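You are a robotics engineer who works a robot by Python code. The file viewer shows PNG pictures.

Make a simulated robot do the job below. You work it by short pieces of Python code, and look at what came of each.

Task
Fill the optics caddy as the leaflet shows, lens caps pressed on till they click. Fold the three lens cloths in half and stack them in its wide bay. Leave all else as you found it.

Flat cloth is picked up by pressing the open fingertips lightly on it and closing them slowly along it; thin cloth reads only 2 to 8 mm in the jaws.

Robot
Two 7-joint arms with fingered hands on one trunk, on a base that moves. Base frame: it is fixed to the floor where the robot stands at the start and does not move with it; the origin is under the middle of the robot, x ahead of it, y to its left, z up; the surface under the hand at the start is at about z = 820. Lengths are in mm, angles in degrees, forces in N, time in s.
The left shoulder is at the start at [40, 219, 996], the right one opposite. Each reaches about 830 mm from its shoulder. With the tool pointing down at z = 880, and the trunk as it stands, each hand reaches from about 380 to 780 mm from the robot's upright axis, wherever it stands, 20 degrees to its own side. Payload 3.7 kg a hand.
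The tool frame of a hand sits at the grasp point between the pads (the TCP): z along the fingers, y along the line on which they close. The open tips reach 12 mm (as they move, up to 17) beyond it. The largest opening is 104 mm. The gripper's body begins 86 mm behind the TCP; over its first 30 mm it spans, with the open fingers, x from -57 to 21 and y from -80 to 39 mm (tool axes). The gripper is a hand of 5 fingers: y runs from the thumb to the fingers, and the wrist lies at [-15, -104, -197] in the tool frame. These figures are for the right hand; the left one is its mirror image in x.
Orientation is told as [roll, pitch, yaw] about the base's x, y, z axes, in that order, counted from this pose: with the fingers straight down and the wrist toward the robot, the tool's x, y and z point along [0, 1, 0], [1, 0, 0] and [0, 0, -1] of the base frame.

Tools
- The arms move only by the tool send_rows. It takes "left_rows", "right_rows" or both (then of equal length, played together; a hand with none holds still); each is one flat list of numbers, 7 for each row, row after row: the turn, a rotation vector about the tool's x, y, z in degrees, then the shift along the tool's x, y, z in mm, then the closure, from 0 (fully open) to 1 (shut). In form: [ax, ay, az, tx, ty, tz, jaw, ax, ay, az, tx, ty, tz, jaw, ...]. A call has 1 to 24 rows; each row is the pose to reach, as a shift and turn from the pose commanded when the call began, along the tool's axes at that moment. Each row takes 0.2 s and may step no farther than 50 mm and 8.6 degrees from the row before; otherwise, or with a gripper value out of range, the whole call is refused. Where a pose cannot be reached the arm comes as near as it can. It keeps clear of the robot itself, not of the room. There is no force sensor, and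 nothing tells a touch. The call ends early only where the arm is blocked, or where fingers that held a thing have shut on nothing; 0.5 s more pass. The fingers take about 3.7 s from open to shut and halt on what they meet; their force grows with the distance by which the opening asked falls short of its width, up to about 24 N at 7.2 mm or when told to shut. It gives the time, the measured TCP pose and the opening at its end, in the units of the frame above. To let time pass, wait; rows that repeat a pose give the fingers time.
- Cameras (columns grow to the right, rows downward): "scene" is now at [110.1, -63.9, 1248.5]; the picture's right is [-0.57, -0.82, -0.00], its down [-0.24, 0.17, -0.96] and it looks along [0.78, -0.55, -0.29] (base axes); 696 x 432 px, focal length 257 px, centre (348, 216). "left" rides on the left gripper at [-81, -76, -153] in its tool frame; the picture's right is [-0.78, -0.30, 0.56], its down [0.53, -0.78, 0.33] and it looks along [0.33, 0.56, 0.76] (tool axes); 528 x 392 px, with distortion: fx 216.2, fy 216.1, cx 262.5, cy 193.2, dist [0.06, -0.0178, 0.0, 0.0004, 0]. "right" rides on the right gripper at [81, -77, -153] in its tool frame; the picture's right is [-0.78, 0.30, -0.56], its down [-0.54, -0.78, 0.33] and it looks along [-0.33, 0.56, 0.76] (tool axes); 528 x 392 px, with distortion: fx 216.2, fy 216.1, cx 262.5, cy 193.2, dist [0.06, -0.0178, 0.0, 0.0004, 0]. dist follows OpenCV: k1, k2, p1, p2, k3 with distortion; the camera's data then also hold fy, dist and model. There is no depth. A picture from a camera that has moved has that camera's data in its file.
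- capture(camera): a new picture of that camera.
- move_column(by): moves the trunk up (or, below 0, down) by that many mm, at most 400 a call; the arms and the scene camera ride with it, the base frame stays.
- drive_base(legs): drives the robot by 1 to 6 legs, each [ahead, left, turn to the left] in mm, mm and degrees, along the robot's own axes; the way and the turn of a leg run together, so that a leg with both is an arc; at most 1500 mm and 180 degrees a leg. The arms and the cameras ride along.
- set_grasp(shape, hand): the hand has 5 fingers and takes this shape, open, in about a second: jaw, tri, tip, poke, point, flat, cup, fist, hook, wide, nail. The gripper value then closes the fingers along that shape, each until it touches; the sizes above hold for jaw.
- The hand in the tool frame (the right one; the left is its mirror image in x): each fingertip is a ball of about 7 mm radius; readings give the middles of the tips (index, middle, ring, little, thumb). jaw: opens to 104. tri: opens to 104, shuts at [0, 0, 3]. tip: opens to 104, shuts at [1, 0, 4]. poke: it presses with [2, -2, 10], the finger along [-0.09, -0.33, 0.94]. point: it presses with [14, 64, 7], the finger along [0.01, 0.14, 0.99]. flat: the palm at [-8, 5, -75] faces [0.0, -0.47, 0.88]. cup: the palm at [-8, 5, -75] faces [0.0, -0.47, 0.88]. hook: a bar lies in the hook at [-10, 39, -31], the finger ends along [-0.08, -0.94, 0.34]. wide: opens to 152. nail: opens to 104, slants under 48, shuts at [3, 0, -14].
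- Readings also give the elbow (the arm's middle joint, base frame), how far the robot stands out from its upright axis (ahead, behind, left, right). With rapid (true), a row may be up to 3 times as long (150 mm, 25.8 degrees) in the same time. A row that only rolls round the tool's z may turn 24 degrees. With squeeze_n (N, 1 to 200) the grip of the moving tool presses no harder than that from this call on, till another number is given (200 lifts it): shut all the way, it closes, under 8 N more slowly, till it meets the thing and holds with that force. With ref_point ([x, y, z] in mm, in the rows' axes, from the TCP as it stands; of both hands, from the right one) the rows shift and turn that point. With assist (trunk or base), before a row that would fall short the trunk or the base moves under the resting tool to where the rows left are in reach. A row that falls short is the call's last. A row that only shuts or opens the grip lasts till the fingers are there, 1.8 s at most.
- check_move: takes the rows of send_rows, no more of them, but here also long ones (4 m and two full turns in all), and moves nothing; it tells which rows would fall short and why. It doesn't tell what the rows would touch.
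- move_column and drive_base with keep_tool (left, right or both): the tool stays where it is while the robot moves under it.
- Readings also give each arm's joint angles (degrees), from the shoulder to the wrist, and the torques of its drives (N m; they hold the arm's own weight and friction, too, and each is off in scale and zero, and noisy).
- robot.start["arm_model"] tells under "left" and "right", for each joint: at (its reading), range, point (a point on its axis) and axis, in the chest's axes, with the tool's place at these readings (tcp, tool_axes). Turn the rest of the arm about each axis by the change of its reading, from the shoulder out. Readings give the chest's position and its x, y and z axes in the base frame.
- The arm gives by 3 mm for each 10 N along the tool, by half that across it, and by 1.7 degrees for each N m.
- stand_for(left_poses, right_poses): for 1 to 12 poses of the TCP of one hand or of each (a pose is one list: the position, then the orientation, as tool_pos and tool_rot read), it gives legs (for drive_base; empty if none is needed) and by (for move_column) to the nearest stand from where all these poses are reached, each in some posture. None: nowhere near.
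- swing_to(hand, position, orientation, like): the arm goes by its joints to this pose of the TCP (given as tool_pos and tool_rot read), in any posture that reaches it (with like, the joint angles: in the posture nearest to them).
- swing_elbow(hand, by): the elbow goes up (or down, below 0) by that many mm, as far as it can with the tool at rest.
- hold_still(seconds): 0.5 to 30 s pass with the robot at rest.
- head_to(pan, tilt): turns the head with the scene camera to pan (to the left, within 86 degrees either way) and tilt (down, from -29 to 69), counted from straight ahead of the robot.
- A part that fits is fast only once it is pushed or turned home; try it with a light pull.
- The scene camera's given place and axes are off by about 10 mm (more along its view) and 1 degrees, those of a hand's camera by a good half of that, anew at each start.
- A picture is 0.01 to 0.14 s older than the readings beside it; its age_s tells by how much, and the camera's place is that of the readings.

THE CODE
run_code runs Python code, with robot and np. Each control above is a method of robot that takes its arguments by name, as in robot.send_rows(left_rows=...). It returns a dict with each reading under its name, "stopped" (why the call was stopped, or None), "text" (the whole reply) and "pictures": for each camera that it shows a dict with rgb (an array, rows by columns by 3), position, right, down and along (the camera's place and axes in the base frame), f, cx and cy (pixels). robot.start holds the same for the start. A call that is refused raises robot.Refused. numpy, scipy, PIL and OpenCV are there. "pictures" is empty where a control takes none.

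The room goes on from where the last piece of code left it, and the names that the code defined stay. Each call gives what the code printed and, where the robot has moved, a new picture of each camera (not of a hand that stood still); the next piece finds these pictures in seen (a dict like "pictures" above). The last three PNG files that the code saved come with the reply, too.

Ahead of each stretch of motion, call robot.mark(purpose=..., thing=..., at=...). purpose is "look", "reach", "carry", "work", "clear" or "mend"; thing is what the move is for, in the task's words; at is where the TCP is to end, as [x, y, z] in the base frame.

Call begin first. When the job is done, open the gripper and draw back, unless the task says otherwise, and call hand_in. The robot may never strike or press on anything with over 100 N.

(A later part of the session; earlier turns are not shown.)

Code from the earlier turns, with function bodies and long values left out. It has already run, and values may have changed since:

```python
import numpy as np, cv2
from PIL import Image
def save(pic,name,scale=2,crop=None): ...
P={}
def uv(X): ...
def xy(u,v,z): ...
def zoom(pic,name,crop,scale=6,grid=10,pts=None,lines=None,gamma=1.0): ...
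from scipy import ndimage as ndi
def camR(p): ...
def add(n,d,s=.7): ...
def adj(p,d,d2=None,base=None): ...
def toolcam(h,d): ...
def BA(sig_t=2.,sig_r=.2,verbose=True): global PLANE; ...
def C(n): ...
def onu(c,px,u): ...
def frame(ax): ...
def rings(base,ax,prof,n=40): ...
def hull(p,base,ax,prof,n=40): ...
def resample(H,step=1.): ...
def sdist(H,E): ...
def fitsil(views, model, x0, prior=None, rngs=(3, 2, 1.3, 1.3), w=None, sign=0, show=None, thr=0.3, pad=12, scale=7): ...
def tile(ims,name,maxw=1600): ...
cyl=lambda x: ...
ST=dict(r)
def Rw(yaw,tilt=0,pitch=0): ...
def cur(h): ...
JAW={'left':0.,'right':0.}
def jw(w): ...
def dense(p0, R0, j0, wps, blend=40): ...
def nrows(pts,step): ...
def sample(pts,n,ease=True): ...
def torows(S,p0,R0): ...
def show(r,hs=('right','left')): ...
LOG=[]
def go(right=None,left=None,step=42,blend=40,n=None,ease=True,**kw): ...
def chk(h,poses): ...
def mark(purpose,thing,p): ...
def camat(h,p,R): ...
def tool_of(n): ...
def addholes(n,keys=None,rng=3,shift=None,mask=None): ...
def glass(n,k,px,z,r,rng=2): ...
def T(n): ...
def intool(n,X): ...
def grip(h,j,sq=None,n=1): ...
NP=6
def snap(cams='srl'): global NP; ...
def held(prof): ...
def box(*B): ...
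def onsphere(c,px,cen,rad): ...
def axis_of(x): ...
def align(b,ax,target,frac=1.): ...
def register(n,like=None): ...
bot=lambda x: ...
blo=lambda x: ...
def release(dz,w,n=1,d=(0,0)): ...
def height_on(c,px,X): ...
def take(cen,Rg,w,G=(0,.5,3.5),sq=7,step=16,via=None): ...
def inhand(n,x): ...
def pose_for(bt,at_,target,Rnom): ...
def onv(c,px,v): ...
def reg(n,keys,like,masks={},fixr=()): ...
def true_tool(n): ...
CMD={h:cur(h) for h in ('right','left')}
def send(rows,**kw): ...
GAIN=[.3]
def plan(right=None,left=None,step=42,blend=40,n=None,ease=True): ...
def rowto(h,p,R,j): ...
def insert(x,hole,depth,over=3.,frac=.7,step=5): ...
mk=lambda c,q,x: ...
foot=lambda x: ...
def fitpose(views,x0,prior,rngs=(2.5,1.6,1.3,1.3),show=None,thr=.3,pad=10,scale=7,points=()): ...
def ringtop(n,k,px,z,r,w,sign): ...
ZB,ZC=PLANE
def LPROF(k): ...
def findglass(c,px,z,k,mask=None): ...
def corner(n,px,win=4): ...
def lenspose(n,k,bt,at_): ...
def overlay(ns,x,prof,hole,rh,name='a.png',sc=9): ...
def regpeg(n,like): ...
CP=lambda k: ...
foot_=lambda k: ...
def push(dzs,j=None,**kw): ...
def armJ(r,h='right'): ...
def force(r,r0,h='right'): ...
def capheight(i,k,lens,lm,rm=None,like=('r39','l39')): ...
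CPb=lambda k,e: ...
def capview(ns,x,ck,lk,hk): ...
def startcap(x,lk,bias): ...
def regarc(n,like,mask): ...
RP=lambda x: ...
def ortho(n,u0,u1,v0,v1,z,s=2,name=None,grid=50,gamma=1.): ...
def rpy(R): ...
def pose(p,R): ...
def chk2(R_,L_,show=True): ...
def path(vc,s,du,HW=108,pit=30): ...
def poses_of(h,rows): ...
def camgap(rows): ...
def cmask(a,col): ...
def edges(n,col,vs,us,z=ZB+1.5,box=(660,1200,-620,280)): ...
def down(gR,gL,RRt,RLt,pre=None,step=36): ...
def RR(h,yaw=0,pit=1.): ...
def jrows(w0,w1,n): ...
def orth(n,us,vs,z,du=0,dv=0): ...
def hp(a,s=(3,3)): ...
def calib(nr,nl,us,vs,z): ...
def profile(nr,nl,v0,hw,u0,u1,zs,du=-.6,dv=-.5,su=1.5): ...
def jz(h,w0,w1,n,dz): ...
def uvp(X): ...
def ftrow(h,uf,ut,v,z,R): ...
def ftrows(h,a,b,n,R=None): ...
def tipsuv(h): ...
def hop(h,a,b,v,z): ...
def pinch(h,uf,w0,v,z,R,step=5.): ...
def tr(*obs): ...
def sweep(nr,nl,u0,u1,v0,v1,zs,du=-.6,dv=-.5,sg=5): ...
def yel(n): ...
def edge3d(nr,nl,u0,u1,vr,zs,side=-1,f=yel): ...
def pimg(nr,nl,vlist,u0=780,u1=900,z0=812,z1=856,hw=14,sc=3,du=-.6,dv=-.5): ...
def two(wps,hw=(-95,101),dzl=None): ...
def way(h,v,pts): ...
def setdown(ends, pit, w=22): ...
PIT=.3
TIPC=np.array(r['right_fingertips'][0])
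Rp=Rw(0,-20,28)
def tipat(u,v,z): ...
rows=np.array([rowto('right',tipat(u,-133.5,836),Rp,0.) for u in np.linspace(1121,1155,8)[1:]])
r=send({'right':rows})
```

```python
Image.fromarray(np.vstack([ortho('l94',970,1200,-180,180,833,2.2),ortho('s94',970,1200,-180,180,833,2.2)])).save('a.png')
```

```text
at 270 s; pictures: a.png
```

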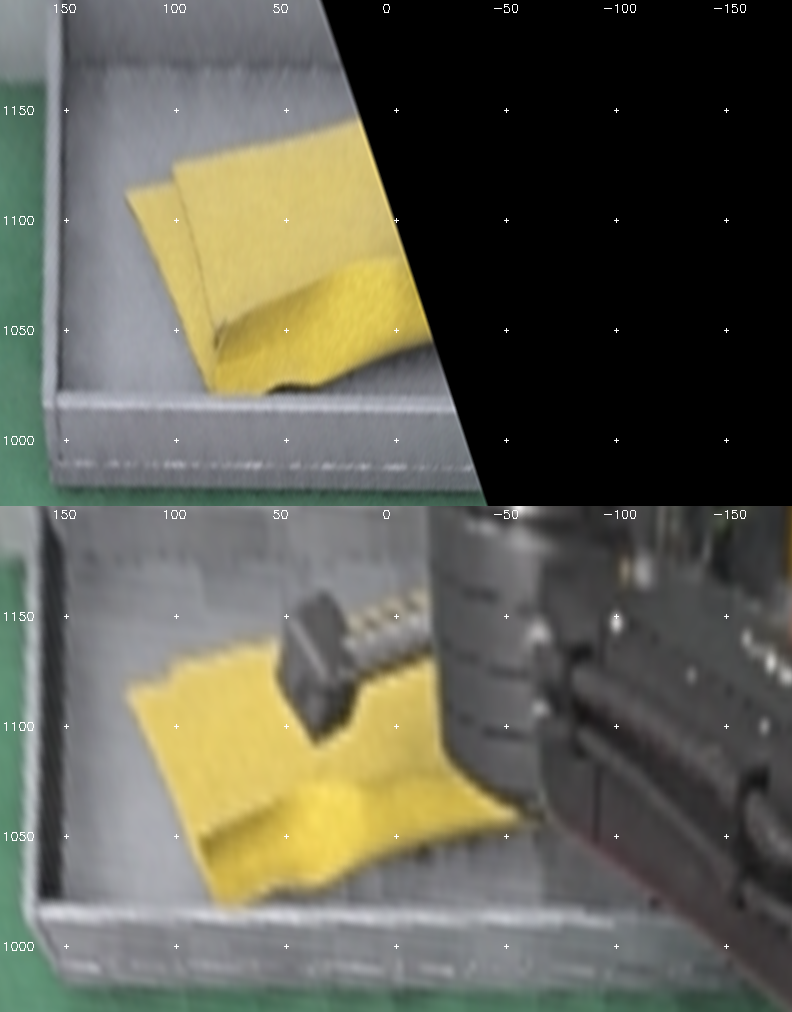

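```python
mark('mend','yellow lens cloth',tipat(1060,-91,838))
pts=[(1153,-132,844),(1140,-126,853),(1118,-114,856),(1101,-107,851),(1097,-105,843),(1097,-105,838)]+[(1097-38*t,-105+15*t,838) for t in np.arange(1,8)/7]
r=send({'right':np.array([rowto('right',tipat(*p),Rp,0.) for p in pts])});print(tipsuv('right'))
snap('srl');save(P['r%d'%NP],'b.png',2)
Image.fromarray(np.vstack([ortho('l%d'%NP,970,1200,-180,180,833,2.2),ortho('r%d'%NP,970,1200,-180,180,833,2.2)])).save('a.png')
```

```text
t 273.2 stopped None
 right uv [1051.6  -89.8  840.4] rot [-20.1, -27.9, 8.4] w 0.0 elbow [ 736.4 -295.  1011.9] q [74.7, -1.5, -93.3, 64.0, 8.8, -81.0, 77.2] chestz 1096
["right joints allow a turn about the tool's z of: [40.0, -110.0]"]
  right meas-cmd [-0.3 -0.7  0.5] [-0.1, 0.09, -0.15]
[[1053.6, -89.5, 837.7], [1025.9, -82.7, 879.4], [1031.5, -70.3, 870.9]]
pictures 95
at 273 s; pictures: scene, right, b.png, a.png
```

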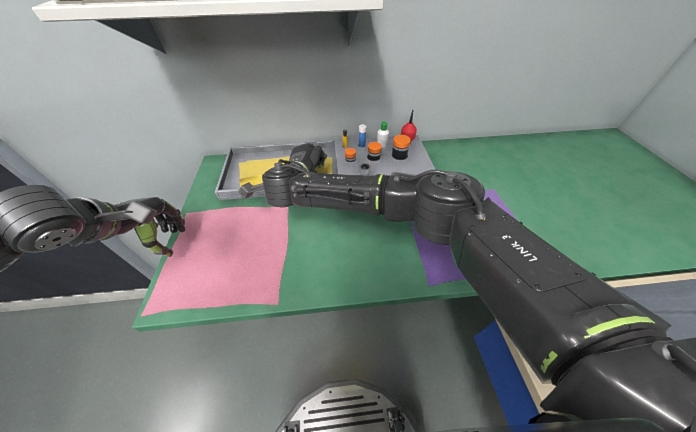

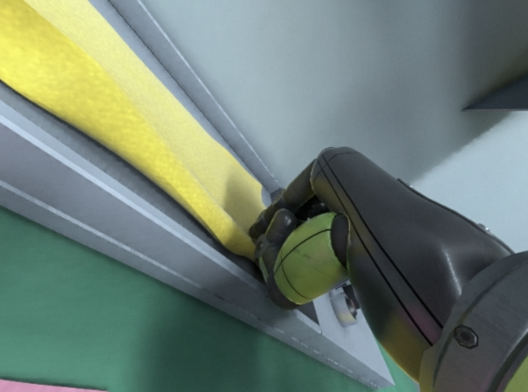

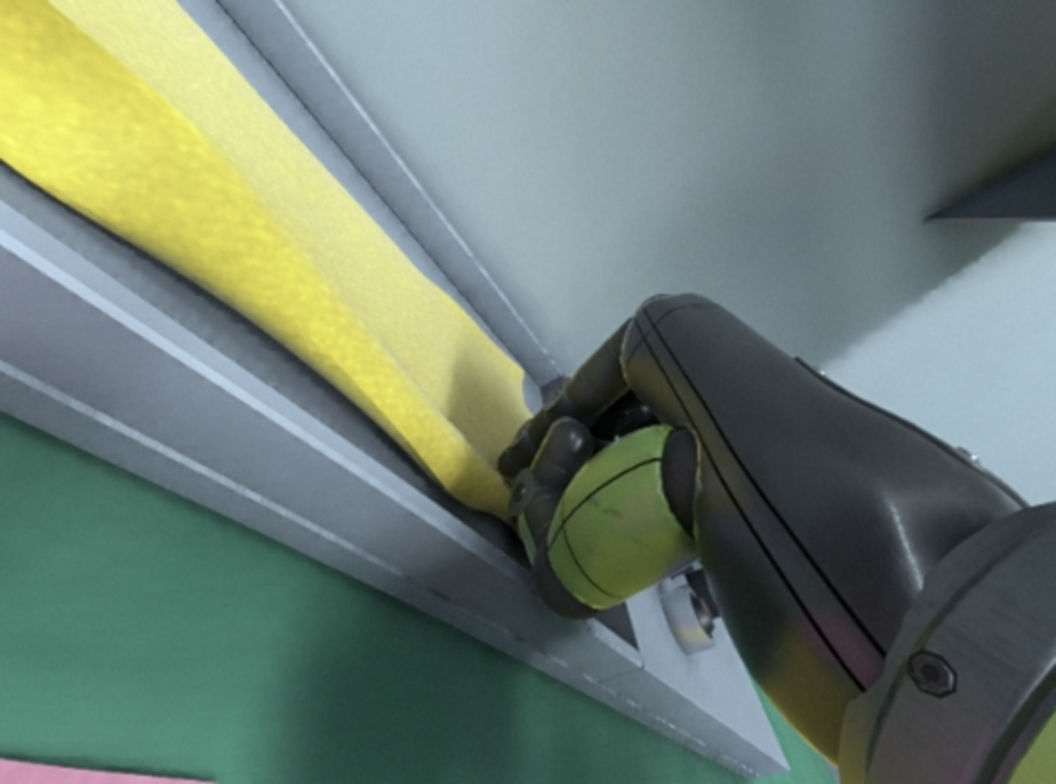

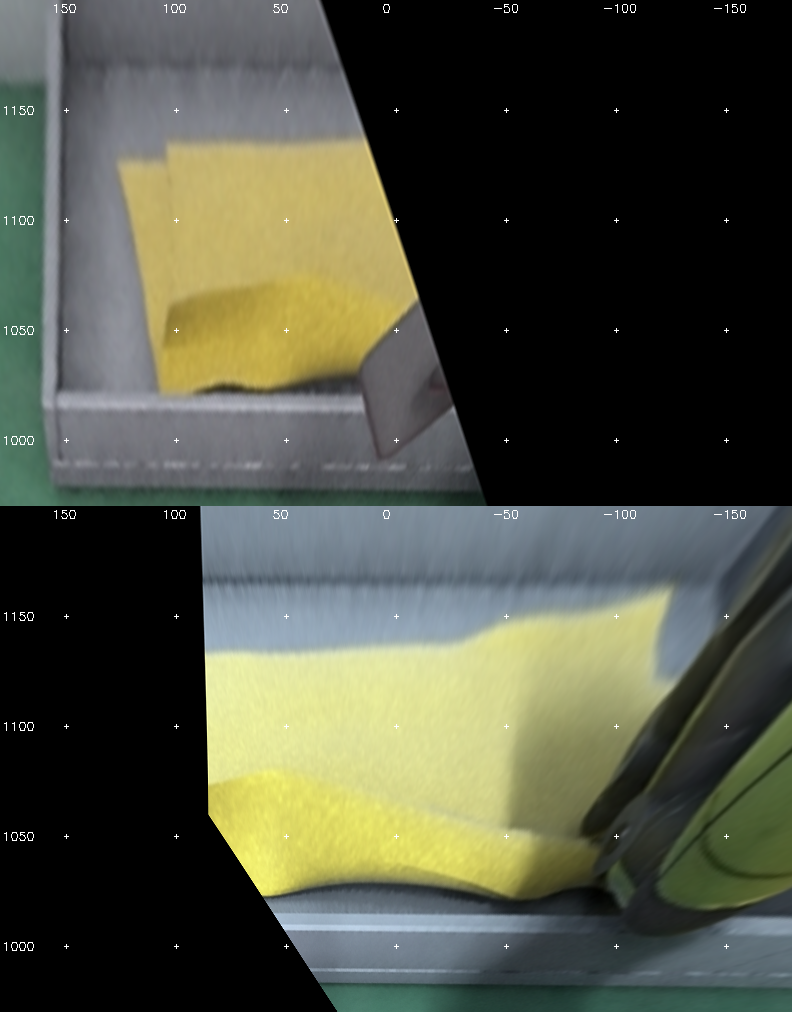

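```python
GAIN[0]=.3
gR=xy(841,6,828.5);gL=xy(847,206,830)
p,_=CMD['right']
mark('reach','pink lens cloth',gR+[0,0,45])
r=go(right=[(p+xy(-5,0,50),None,0.),(xy(940,-40,905),Rw(-1,-5,8),0.),(gR+[0,0,45],RR('right',-2,PIT),0.)],step=42,blend=35)
r=robot.set_grasp(shape='jaw',hand='right');ST.update(r);JAW['right']=0.
snap('srl')
ortho('r%d'%NP,970,1200,-180,180,833,3,'a.png',gamma=1.3)
for c in'rl': edges(c+str(NP),'pink',(206,160,106,55,6),(815,845,875),box=(660,985,-60,280))
```

```text
t 275.6 stopped None
 right uv [840.9   6.5 873.9] rot [2.9, -0.4, 6.4] w 0.0 elbow [ 737.3 -304.2 1011. ] q [73.9, 0.0, -79.1, 98.3, 36.7, -101.8, 89.4] chestz 1096
["right joints allow a turn about the tool's z of: [80.0, -180.0]"]
  right meas-cmd [-0.1  0.5  0.4] [-0.09, -0.11, -0.1]
pictures 96
r96 pink v:near,far [(206, np.float64(848.0), np.float64(955.5)), (160, np.float64(788.0), np.float64(960.0)), (106, np.float64(717.0), np.float64(961.5)), (55, np.float64(721.0), np.float64(954.0)), (6, np.float64(728.0), np.float64(950.5))]
r96 pink u:right,left [(815, np.float64(-15.5), np.float64(181.0)), (845, np.float64(-18.0), np.float64(203.5)), (875, np.float64(-17.0), np.float64(226.5))]
l96 pink v:near,far [(206, np.float64(728.5), np.float64(957.5)), (160, np.float64(719.0), np.float64(960.0)), (106, np.float64(716.0), np.float64(962.0)), (55, np.float64(774.5), np.float64(954.5)), (6, np.float64(831.5), np.float64(951.0))]
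l96 pink u:right,left [(815, np.float64(20.0), np.float64(234.0)), (845, np.float64(-5.5), np.float64(253.5)), (875, np.float64(-18.0), np.float64(228.5))]
at 277 s; pictures: scene, right, a.png
```

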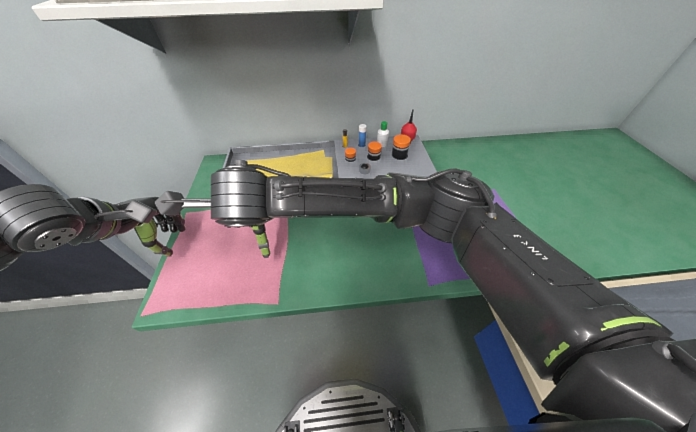

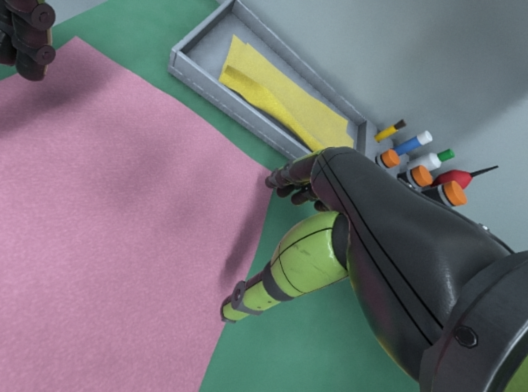

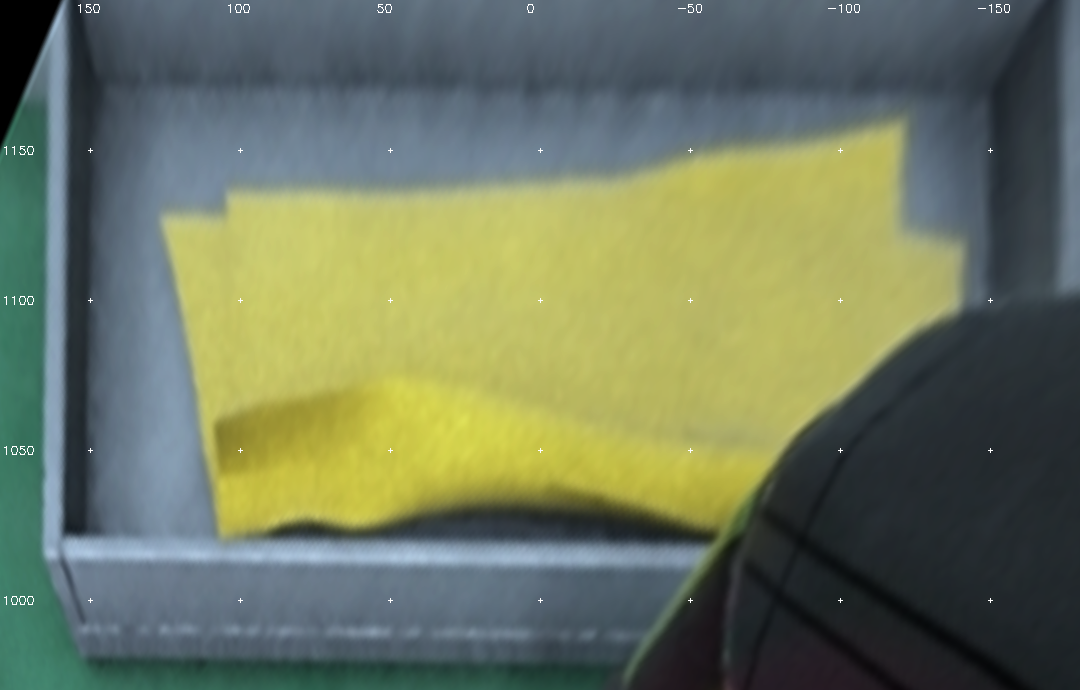

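```python
W0=44
def descend(h,g,R,n,w1=W0):
    p,_=CMD[h];w0=104*(1-JAW[h]);out=[]
    for i in range(1,n+1):
        t=i/n;out.append(rowto(h,p+(g+[0,0,9]-p)*t,R,jw(w0+(w1-w0)*min(1,t*1.0))))
    return np.array(out+[rowto(h,g+[0,0,d],R,jw(w1)) for d in(4,0)])
mark('reach','pink lens cloth',gR)
GAIN[0]=0;k0=len(LOG)-1
r=send({'right':descend('right',gR,RR('right',-2,PIT),10),'left':descend('left',gL,RR('left',-2,PIT),10)})
for h in('right','left'): print(h,tipsuv(h),r[h+'_fingertips'])
lag={h:(cur(h)[0]-CMD[h][0])[2] for h in CMD};print(lag)
if all(1.5<x<6 for x in lag.values()):
    mark('work','pink lens cloth',gR)
    r=send({'right':jrows(W0,22,4),'left':jrows(W0,22,4)})
    for h in('right','left'): print(h,tipsuv(h),r[h+'_fingertips'])
snap('srl')
tile([ortho('r%d'%NP,690,990,-60,260,ZB+1.5,2.2),ortho('l%d'%NP,690,990,-60,260,ZB+1.5,2.2)],'a.png')
for c in'sr': edges(c+str(NP),'pink',(206,160,106,55,6),(),box=(660,985,-60,280))
tile([zoom(P['r%d'%NP],None,(180,150,330,300),4.5,gamma=1),zoom(P['l%d'%NP],None,(198,150,348,300),4.5,gamma=.8)],'b.png')
```

```text
t 279.3 stopped None
 right uv [840.7   5.8 830.7] rot [2.9, -0.5, 6.4] w 44.6 elbow [ 729.5 -308.1  987.9] q [69.6, 0.8, -82.6, 97.0, 32.3, -98.0, 90.4]
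 left uv [847.  206.3 832.8] rot [-2.7, -0.3, 6.8] w 43.9 elbow [ 518.9  420.  1062.1] q [64.9, 76.9, -75.4, 121.0, 52.9, -56.9, 52.8] chestz 1095
["left joints allow a turn about the tool's z of: [200.0, -130.0]", "right joints allow a turn about the tool's z of: [80.0, -170.0]"]
  right meas-cmd [-0.3 -0.2  2.2] [-0.08, -0.21, -0.1]
  left meas-cmd [-0.   0.3  2.8] [0.3, 0.03, 0.3]
right [[868.8, 11.1, 827.5], [870.6, -6.2, 827.8], [811.1, 7.0, 826.8]] [[6.1, 27.9, 3.8], [-11.0, 30.3, 2.6], [-27.4, 29.9, 0.4], [-43.6, 31.4, -12.1], [-0.1, -29.6, 3.6]]
left [[875.2, 199.5, 829.1], [876.2, 216.1, 829.1], [817.3, 206.6, 829.7]] [[-5.7, 28.4, 4.1], [10.9, 28.9, 3.3], [27.9, 29.4, -0.3], [42.9, 31.7, -12.0], [-0.4, -29.7, 3.0]]
{'right': np.float64(2.2000000000000455), 'left': np.float64(2.7999999999999545)}
t 281.4 stopped None
 right uv [842.4   5.6 830.4] rot [2.8, -0.7, 6.4] w 20.1 elbow [ 729.5 -308.1  987.9] q [69.6, 0.7, -82.7, 96.9, 32.0, -97.9, 90.3]
 left uv [848.3 205.6 833.2] rot [-2.7, -0.5, 6.7] w 23.1 elbow [ 518.9  420.  1062.1] q [64.9, 76.9, -75.3, 121.1, 52.7, -56.7, 52.8] chestz 1095
["left joints allow a turn about the tool's z of: [200.0, -130.0]", "right joints allow a turn about the tool's z of: [80.0, -170.0]"]
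  right meas-cmd [ 1.4 -0.4  1.9] [-0.15, -0.42, -0.1]
  left meas-cmd [ 1.3 -0.4  3.2] [0.32, -0.16, 0.2]
right [[852.4, 12.1, 828.7], [864.8, -5.7, 827.7], [840.0, 6.8, 832.0]] [[6.7, 9.7, 2.1], [-10.7, 22.8, 2.5], [-27.3, 15.4, -0.5], [-42.9, 16.3, -11.9], [1.1, -2.4, -1.6]]
left [[865.7, 198.9, 829.4], [869.9, 216.3, 829.2], [830.9, 206.6, 832.0]] [[-5.9, 17.6, 4.2], [11.6, 21.2, 3.6], [27.5, 18.6, -0.3], [42.1, 19.8, -11.9], [0.5, -17.4, 1.0]]
pictures 97
s97 pink v:near,far [(206, np.float64(713.5), np.float64(888.0)), (160, np.float64(716.5), np.float64(906.5)), (106, np.float64(715.0), np.float64(858.0)), (55, np.float64(716.5), np.float64(835.5)), (6, np.float64(712.0), np.float64(840.0))]
s97 pink u:right,left []
r97 pink v:near,far [(206, np.float64(878.5), np.float64(956.0)), (160, np.float64(808.5), np.float64(958.0)), (106, np.float64(738.0), np.float64(959.5)), (55, np.float64(733.5), np.float64(952.0)), (6, np.float64(740.5), np.float64(947.0))]
r97 pink u:right,left []
at 282 s; pictures: scene, right, left, a.png, b.png
```

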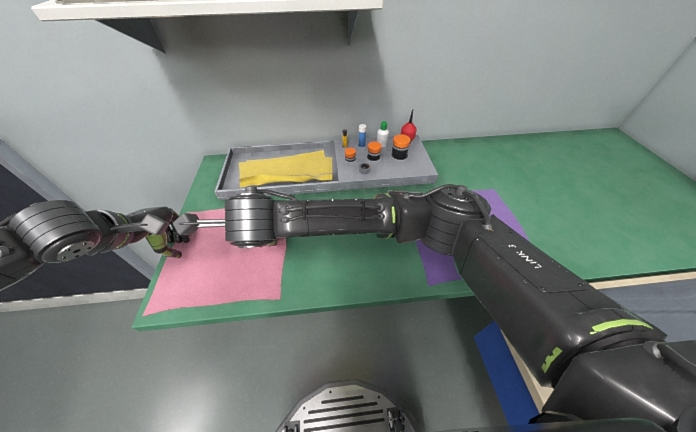

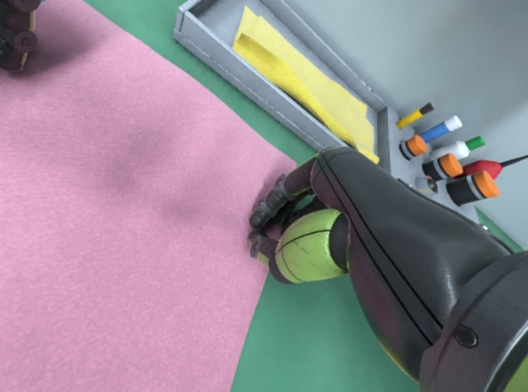

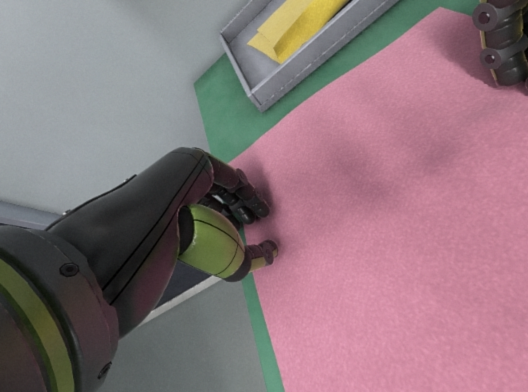

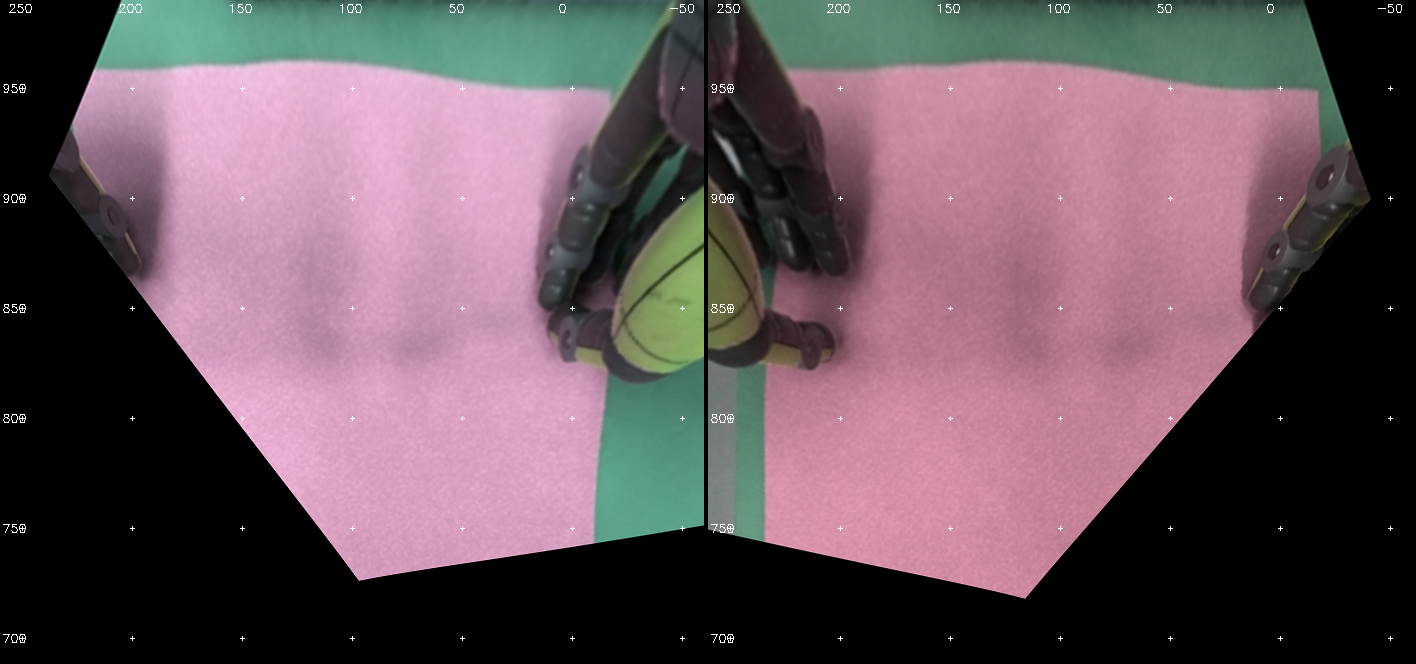

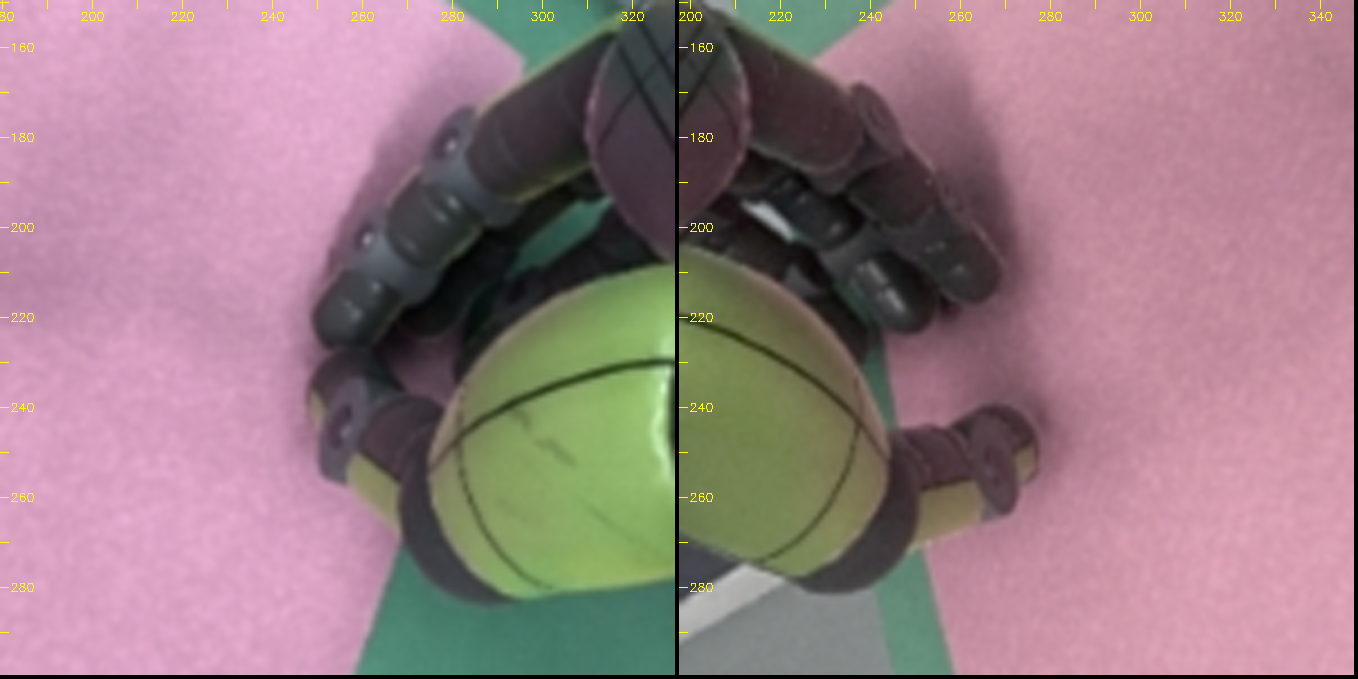

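```python
c_=calib('r97','l97',np.arange(890,930,.5),np.arange(60,150,.5),ZB+1.5);print(c_,calib('r97','l97',np.arange(765,800,.5),np.arange(85,125,.5),ZB+1.5))
Image.fromarray(np.hstack([pimg('r97','l97',(165,135,105),u0=790,u1=900,z1=846,hw=12,du=c_[1],dv=c_[2]),pimg('r97','l97',(80,55,35),u0=790,u1=900,z1=846,hw=10,du=c_[1],dv=c_[2])])).save('a.png')
# weave tracking: displacement along u against the flat cloth
def track(n0,n1,v0,us,hw=10,z=ZB+1.5):
    out=[]
    vs=np.arange(v0-hw-4,v0+hw+4,.5)
    def h2(a):
        a=ndi.gaussian_filter(np.log(np.maximum(a,1)),.8);return (a-ndi.gaussian_filter(a,5)).astype(np.float32)
    B=h2(orth(n1,np.arange(690,990,.5),np.arange(v0-hw-16,v0+hw+16,.5),z));A=h2(orth(n0,np.arange(690,990,.5),vs,z))
    for u in us:
        i=int((u-690)*2);t=A[i-12:i+12,8:-8];lo=max(i-12-70,0);s=B[lo:i+12+70]
        m=cv2.matchTemplate(s,t,cv2.TM_CCOEFF_NORMED);j=np.unravel_index(m.argmax(),m.shape)
        out.append((int(u),(j[0]+lo-(i-12))/2,(j[1]-32)/2,round(float(m.max()),2)))
    return out
for v0,n0,n1 in((30,'r96','r97'),(100,'r96','r97'),(180,'l96','l97')):
    print(v0,track(n0,n1,v0,range(770,930,12)))
```

```text
(0.7900522351264954, np.float64(0.0), np.float64(0.5)) (0.9010215997695923, np.float64(0.0), np.float64(0.5))
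30 [(770, np.float64(6.5), np.float64(-1.0), 0.83), (782, np.float64(6.0), np.float64(-0.5), 0.78), (794, np.float64(5.5), np.float64(0.0), 0.72), (806, np.float64(5.0), np.float64(0.5), 0.7), (818, np.float64(4.0), np.float64(0.0), 0.62), (830, np.float64(3.5), np.float64(-0.5), 0.82), (842, np.float64(-8.5), np.float64(0.0), 0.37), (854, np.float64(-1.0), np.float64(0.0), 0.42), (866, np.float64(-2.0), np.float64(0.0), 0.36), (878, np.float64(-6.0), np.float64(-9.0), 0.36), (890, np.float64(-2.5), np.float64(0.0), 0.76), (902, np.float64(-2.5), np.float64(0.0), 0.72), (914, np.float64(-2.5), np.float64(0.0), 0.71), (926, np.float64(-2.5), np.float64(0.0), 0.76)]
100 [(770, np.float64(3.5), np.float64(-1.5), 0.9), (782, np.float64(3.0), np.float64(-1.0), 0.9), (794, np.float64(2.5), np.float64(-0.5), 0.87), (806, np.float64(2.5), np.float64(-0.5), 0.85), (818, np.float64(2.0), np.float64(0.0), 0.85), (830, np.float64(1.5), np.float64(0.0), 0.85), (842, np.float64(0.5), np.float64(0.0), 0.87), (854, np.float64(0.0), np.float64(0.0), 0.85), (866, np.float64(-0.5), np.float64(0.0), 0.82), (878, np.float64(-1.0), np.float64(0.0), 0.8), (890, np.float64(-1.5), np.float64(0.0), 0.84), (902, np.float64(-1.5), np.float64(0.0), 0.85), (914, np.float64(-1.5), np.float64(-0.5), 0.82), (926, np.float64(-2.0), np.float64(-0.5), 0.85)]
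180 [(770, np.float64(1.5), np.float64(-1.5), 0.81), (782, np.float64(1.5), np.float64(-1.5), 0.76), (794, np.float64(1.0), np.float64(-1.0), 0.8), (806, np.float64(1.0), np.float64(-1.0), 0.77), (818, np.float64(0.5), np.float64(-0.5), 0.76), (830, np.float64(0.5), np.float64(-0.5), 0.71), (842, np.float64(0.5), np.float64(0.0), 0.74), (854, np.float64(0.0), np.float64(0.0), 0.75), (866, np.float64(-0.5), np.float64(-0.5), 0.44), (878, np.float64(-26.0), np.float64(13.5), 0.32), (890, np.float64(32.5), np.float64(4.0), 0.37), (902, np.float64(-0.5), np.float64(0.0), 0.42), (914, np.float64(-1.0), np.float64(0.0), 0.81), (926, np.float64(-0.5), np.float64(-0.5), 0.69)]
at 282 s; pictures: a.png
```

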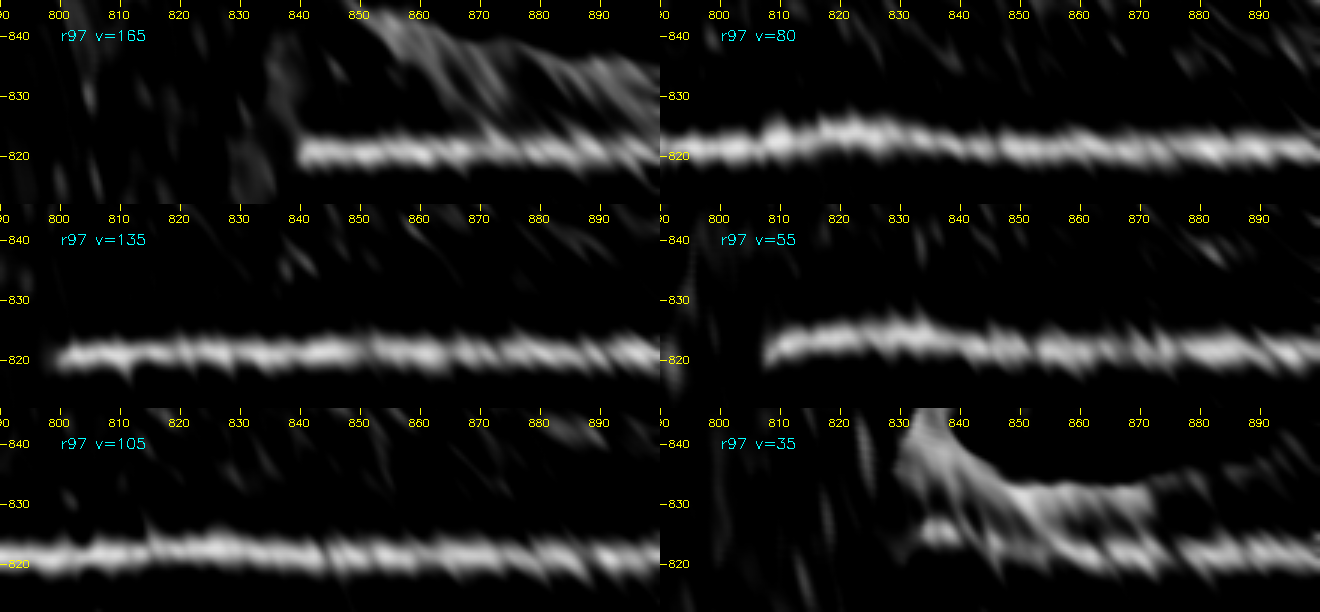

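```python
gR=xy(829.5,6,827.5);gL=xy(835,205,829)
mark('mend','pink lens cloth',gR)
def reseat(h,g,R,w0,w1,n=10,up=12):
    p,_=CMD[h];out=[rowto(h,p+[0,0,up*.7],R,jw(w0))]
    for i in range(1,n+1):
        t=i/n;q=p+(g-p)*t;out.append(rowto(h,q+[0,0,up],R,jw(w0+(w1-w0)*t)))
    return np.array(out+[rowto(h,g+[0,0,d],R,jw(w1)) for d in(7,3,0)])
r=send({'right':reseat('right',gR,RR('right',-2,.9),22,71),'left':reseat('left',gL,RR('left',-2,1.1),22,74)},squeeze_n=200)
for h in('right','left'): print(h,tipsuv(h),r[h+'_fingertips'])
snap('rl');n0=NP
edges('r%d'%NP,'pink',(206,160,106,55,6),(),box=(660,985,-60,280))
mark('work','pink lens cloth',gR)
r=send({'right':jrows(71,45,6),'left':jrows(74,46,6)})
for h in('right','left'): print(h,tipsuv(h),r[h+'_fingertips'])
snap('srl')
tile([ortho('r%d'%NP,690,990,-60,260,ZB+1.5,2.2),ortho('l%d'%NP,690,990,-60,260,ZB+1.5,2.2)],'a.png')
for c in'sr': edges(c+str(NP),'pink',(206,160,106,55,6),(),box=(660,985,-60,280))
Image.fromarray(np.hstack([pimg('r%d'%NP,'l%d'%NP,(165,135,105),u0=780,u1=890,z1=846,hw=12,du=0,dv=.5),pimg('r%d'%NP,'l%d'%NP,(80,55,35),u0=780,u1=890,z1=846,hw=10,du=0,dv=.5)])).save('b.png')
```

```text
t 284.9 stopped None
 right uv [829.8   6.6 830.5] rot [3.3, -0.8, 6.3] w 70.0 elbow [ 729.2 -308.4  987. ] q [69.4, 0.9, -83.5, 99.2, 31.9, -99.0, 92.4]
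 left uv [834.6 205.2 832.4] rot [-2.7, -1.2, 6.7] w 71.6 elbow [ 508.3  423.6 1064.9] q [63.3, 79.0, -75.2, 124.1, 50.5, -55.8, 55.0] chestz 1096
["left joints allow a turn about the tool's z of: [210.0, -120.0]", "right joints allow a turn about the tool's z of: [80.0, -180.0]"]
  right meas-cmd [0.3 0.6 3. ] [0.29, 0.13, -0.2]
  left meas-cmd [-0.4  0.2  3.4] [0.31, -0.06, 0.21]
right [[871.2, 11.2, 827.3], [872.4, -5.5, 826.5], [787.2, 8.1, 826.6]] [[5.9, 41.2, 4.1], [-10.7, 43.0, 4.0], [-26.2, 43.1, 0.1], [-42.8, 43.5, -13.4], [-0.3, -42.7, 3.3]]
left [[878.3, 197.9, 829.4], [878.2, 215.0, 829.0], [789.3, 206.1, 828.6]] [[-5.7, 43.8, 4.2], [11.4, 43.2, 3.8], [27.6, 44.9, 0.1], [42.2, 44.7, -13.1], [-0.4, -45.4, 2.9]]
pictures 98
r98 pink v:near,far [(206, np.float64(854.5), np.float64(951.5)), (160, np.float64(794.5), np.float64(956.0)), (106, np.float64(724.0), np.float64(957.5)), (55, np.float64(720.5), np.float64(950.5)), (6, np.float64(728.0), np.float64(947.0))]
r98 pink u:right,left []
t 287.8 stopped None
 right uv [831.8   6.2 830.7] rot [3.3, -1.2, 6.3] w 34.6 elbow [ 729.2 -308.4  987. ] q [69.5, 0.9, -83.7, 99.3, 31.6, -99.0, 92.5]
 left uv [836.2 204.7 832.3] rot [-2.7, -1.6, 6.6] w 35.3 elbow [ 508.3  423.6 1064.9] q [63.2, 79.1, -75.2, 124.2, 50.0, -55.5, 55.2] chestz 1096
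["left joints allow a turn about the tool's z of: [210.0, -120.0]", "right joints allow a turn about the tool's z of: [80.0, -180.0]"]
  right meas-cmd [2.3 0.2 3.2] [0.33, -0.26, -0.19]
  left meas-cmd [ 1.2 -0.3  3.3] [0.35, -0.46, 0.11]
right [[853.3, 11.0, 828.4], [861.6, -4.8, 826.8], [815.1, 7.4, 828.9]] [[5.4, 21.3, 3.1], [-10.1, 30.2, 4.0], [-27.7, 21.7, 0.4], [-42.5, 23.6, -11.4], [0.4, -16.7, 1.5]]
left [[860.1, 197.6, 829.3], [864.6, 214.2, 830.0], [818.2, 204.1, 829.5]] [[-6.2, 24.0, 4.0], [10.5, 27.9, 2.6], [27.8, 21.6, 0.0], [42.9, 23.7, -12.7], [-1.1, -18.1, 2.4]]
pictures 99
s99 pink v:near,far [(206, np.float64(734.5), np.float64(866.5)), (160, np.float64(738.5), np.float64(886.5)), (106, np.float64(737.5), np.float64(835.0)), (55, np.float64(741.5), np.float64(813.0)), (6, np.float64(741.0), np.float64(815.0))]
s99 pink u:right,left []
r99 pink v:near,far [(206, np.float64(857.0), np.float64(938.0)), (160, np.float64(796.5), np.float64(942.5)), (106, np.float64(738.5), np.float64(945.0)), (55, np.float64(742.0), np.float64(939.5)), (6, np.float64(742.0), np.float64(936.0))]
r99 pink u:right,left []
at 288 s; pictures: scene, right, left, a.png, b.png
```

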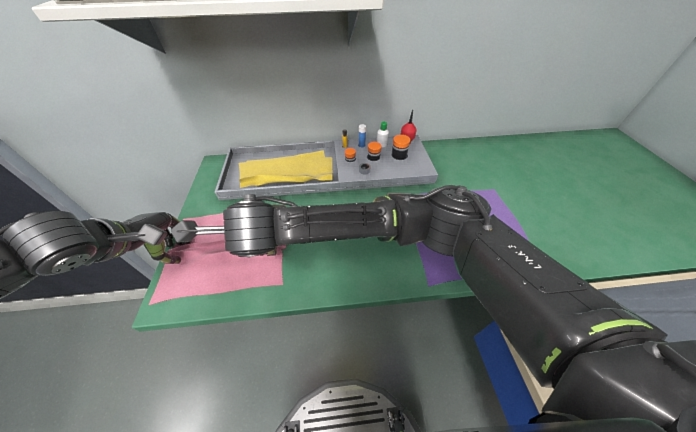

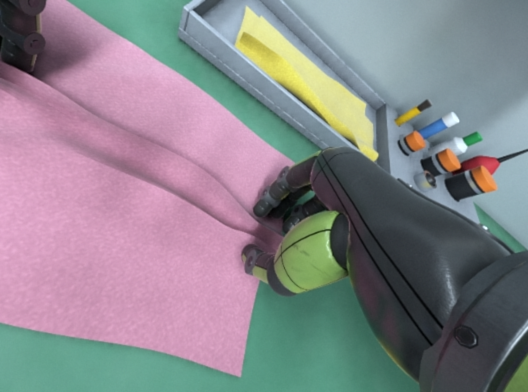

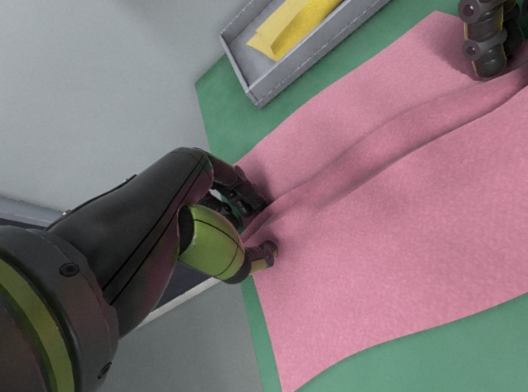

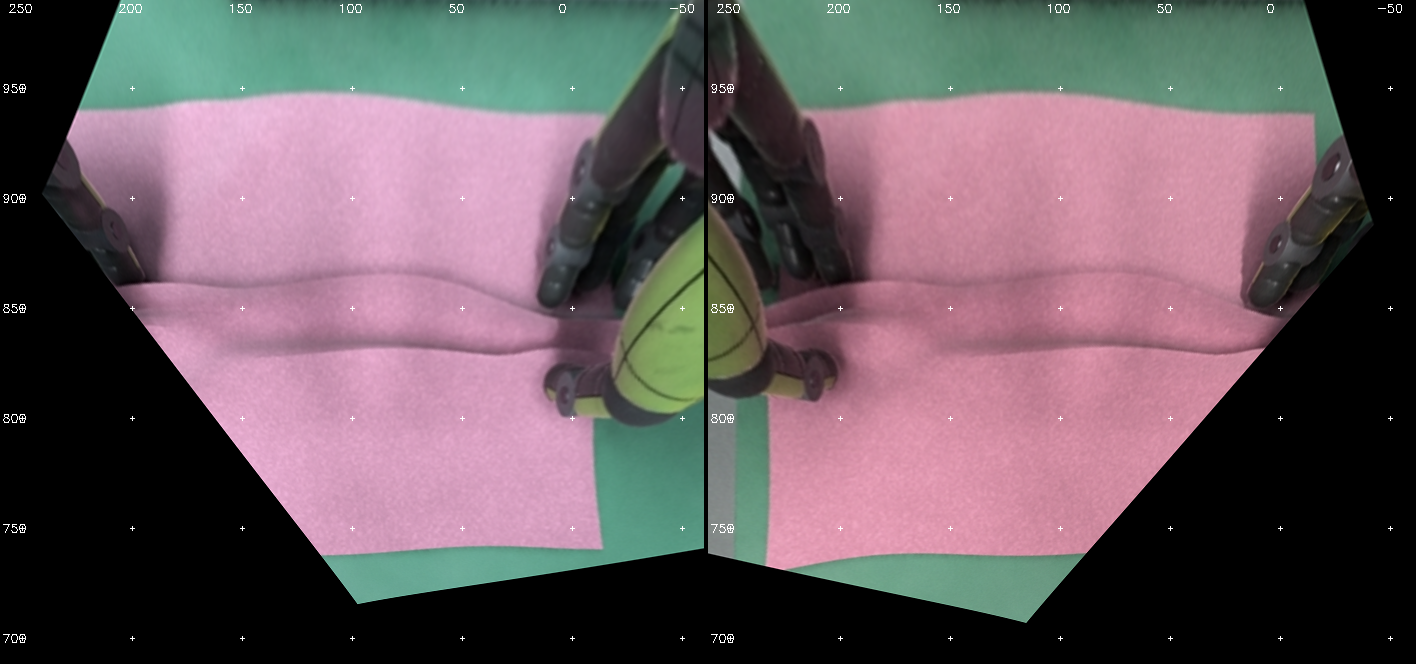

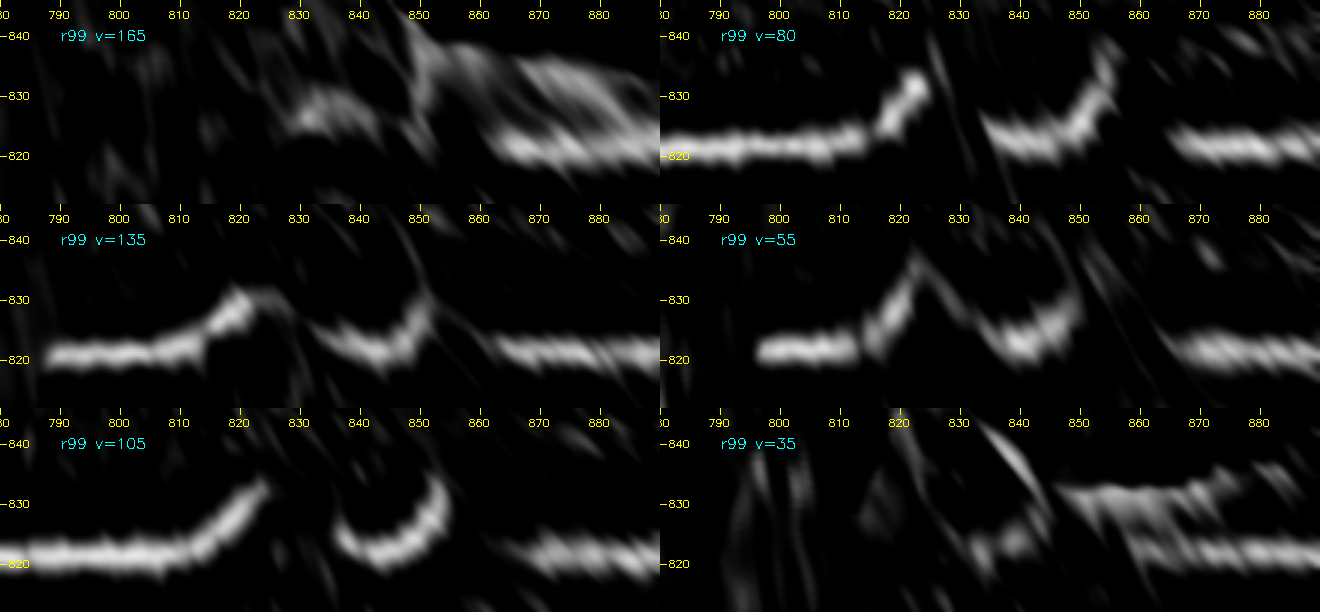

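```python
mark('mend','pink lens cloth',gR+[0,0,12])
def spread(h,g,R,w0,w1,n):
    return np.array([rowto(h,g+[0,0,1+.02*(i%2)],R,jw(x)) for i,x in enumerate(np.linspace(w0,w1,n+1)[1:])]+[rowto(h,g+[0,0,1],R,jw(w1)),rowto(h,g+[0,0,9],R,jw(w1)),rowto(h,g+[0,0,14],R,jw(w1-6))])
r=send({'right':spread('right',gR,RR('right',-2,.9),45,84,7),'left':spread('left',gL,RR('left',-2,1.1),46,80,7)})
snap('srl')
tile([ortho('r%d'%NP,690,990,-60,260,ZB+1.5,2.2),ortho('l%d'%NP,690,990,-60,260,ZB+1.5,2.2)],'a.png')
for c in'srl': edges(c+str(NP),'pink',(206,160,106,55,6),(),box=(660,985,-60,280))
Image.fromarray(np.hstack([pimg('r%d'%NP,'l%d'%NP,(150,125,105),u0=770,u1=900,z1=846,hw=12,du=0,dv=.5,sc=2.5),pimg('r%d'%NP,'l%d'%NP,(80,55,35),u0=770,u1=900,z1=846,hw=10,du=0,dv=.5,sc=2.5)])).save('b.png')
```

```text
t 291.0 stopped None
 right uv [829.2   6.  841.9] rot [3.2, -0.8, 6.4] w 78.5 elbow [ 731.6 -307.6  991.9] q [70.3, 0.7, -82.3, 99.9, 32.9, -100.4, 92.0]
 left uv [834.4 204.6 843.5] rot [-2.7, -1.1, 6.7] w 69.6 elbow [ 507.1  423.8 1068.1] q [64.4, 79.3, -74.1, 124.8, 52.5, -57.4, 54.1] chestz 1096
["left joints allow a turn about the tool's z of: [210.0, -120.0]", "right joints allow a turn about the tool's z of: [80.0, -190.0]"]
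  right meas-cmd [-0.3  0.   0.4] [0.19, 0.12, -0.1]
  left meas-cmd [-0.6 -0.4  0.5] [0.3, 0.03, 0.21]
pictures 100
s100 pink v:near,far [(206, np.float64(732.0), np.float64(888.5)), (160, np.float64(738.5), np.float64(900.0)), (106, np.float64(730.5), np.float64(843.5)), (55, np.float64(729.5), np.float64(826.5)), (6, np.float64(724.0), np.float64(850.0))]
s100 pink u:right,left []
r100 pink v:near,far [(206, np.float64(850.0), np.float64(943.5)), (160, np.float64(790.0), np.float64(947.0)), (106, np.float64(732.0), np.float64(950.5)), (55, np.float64(730.5), np.float64(947.0)), (6, np.float64(725.0), np.float64(950.0))]
r100 pink u:right,left []
l100 pink v:near,far [(206, np.float64(732.5), np.float64(943.5)), (160, np.float64(736.5), np.float64(948.0)), (106, np.float64(731.0), np.float64(951.5)), (55, np.float64(770.5), np.float64(948.0)), (6, np.float64(827.0), np.float64(952.0))]
l100 pink u:right,left []
at 291 s; pictures: scene, right, left, a.png, b.png
```

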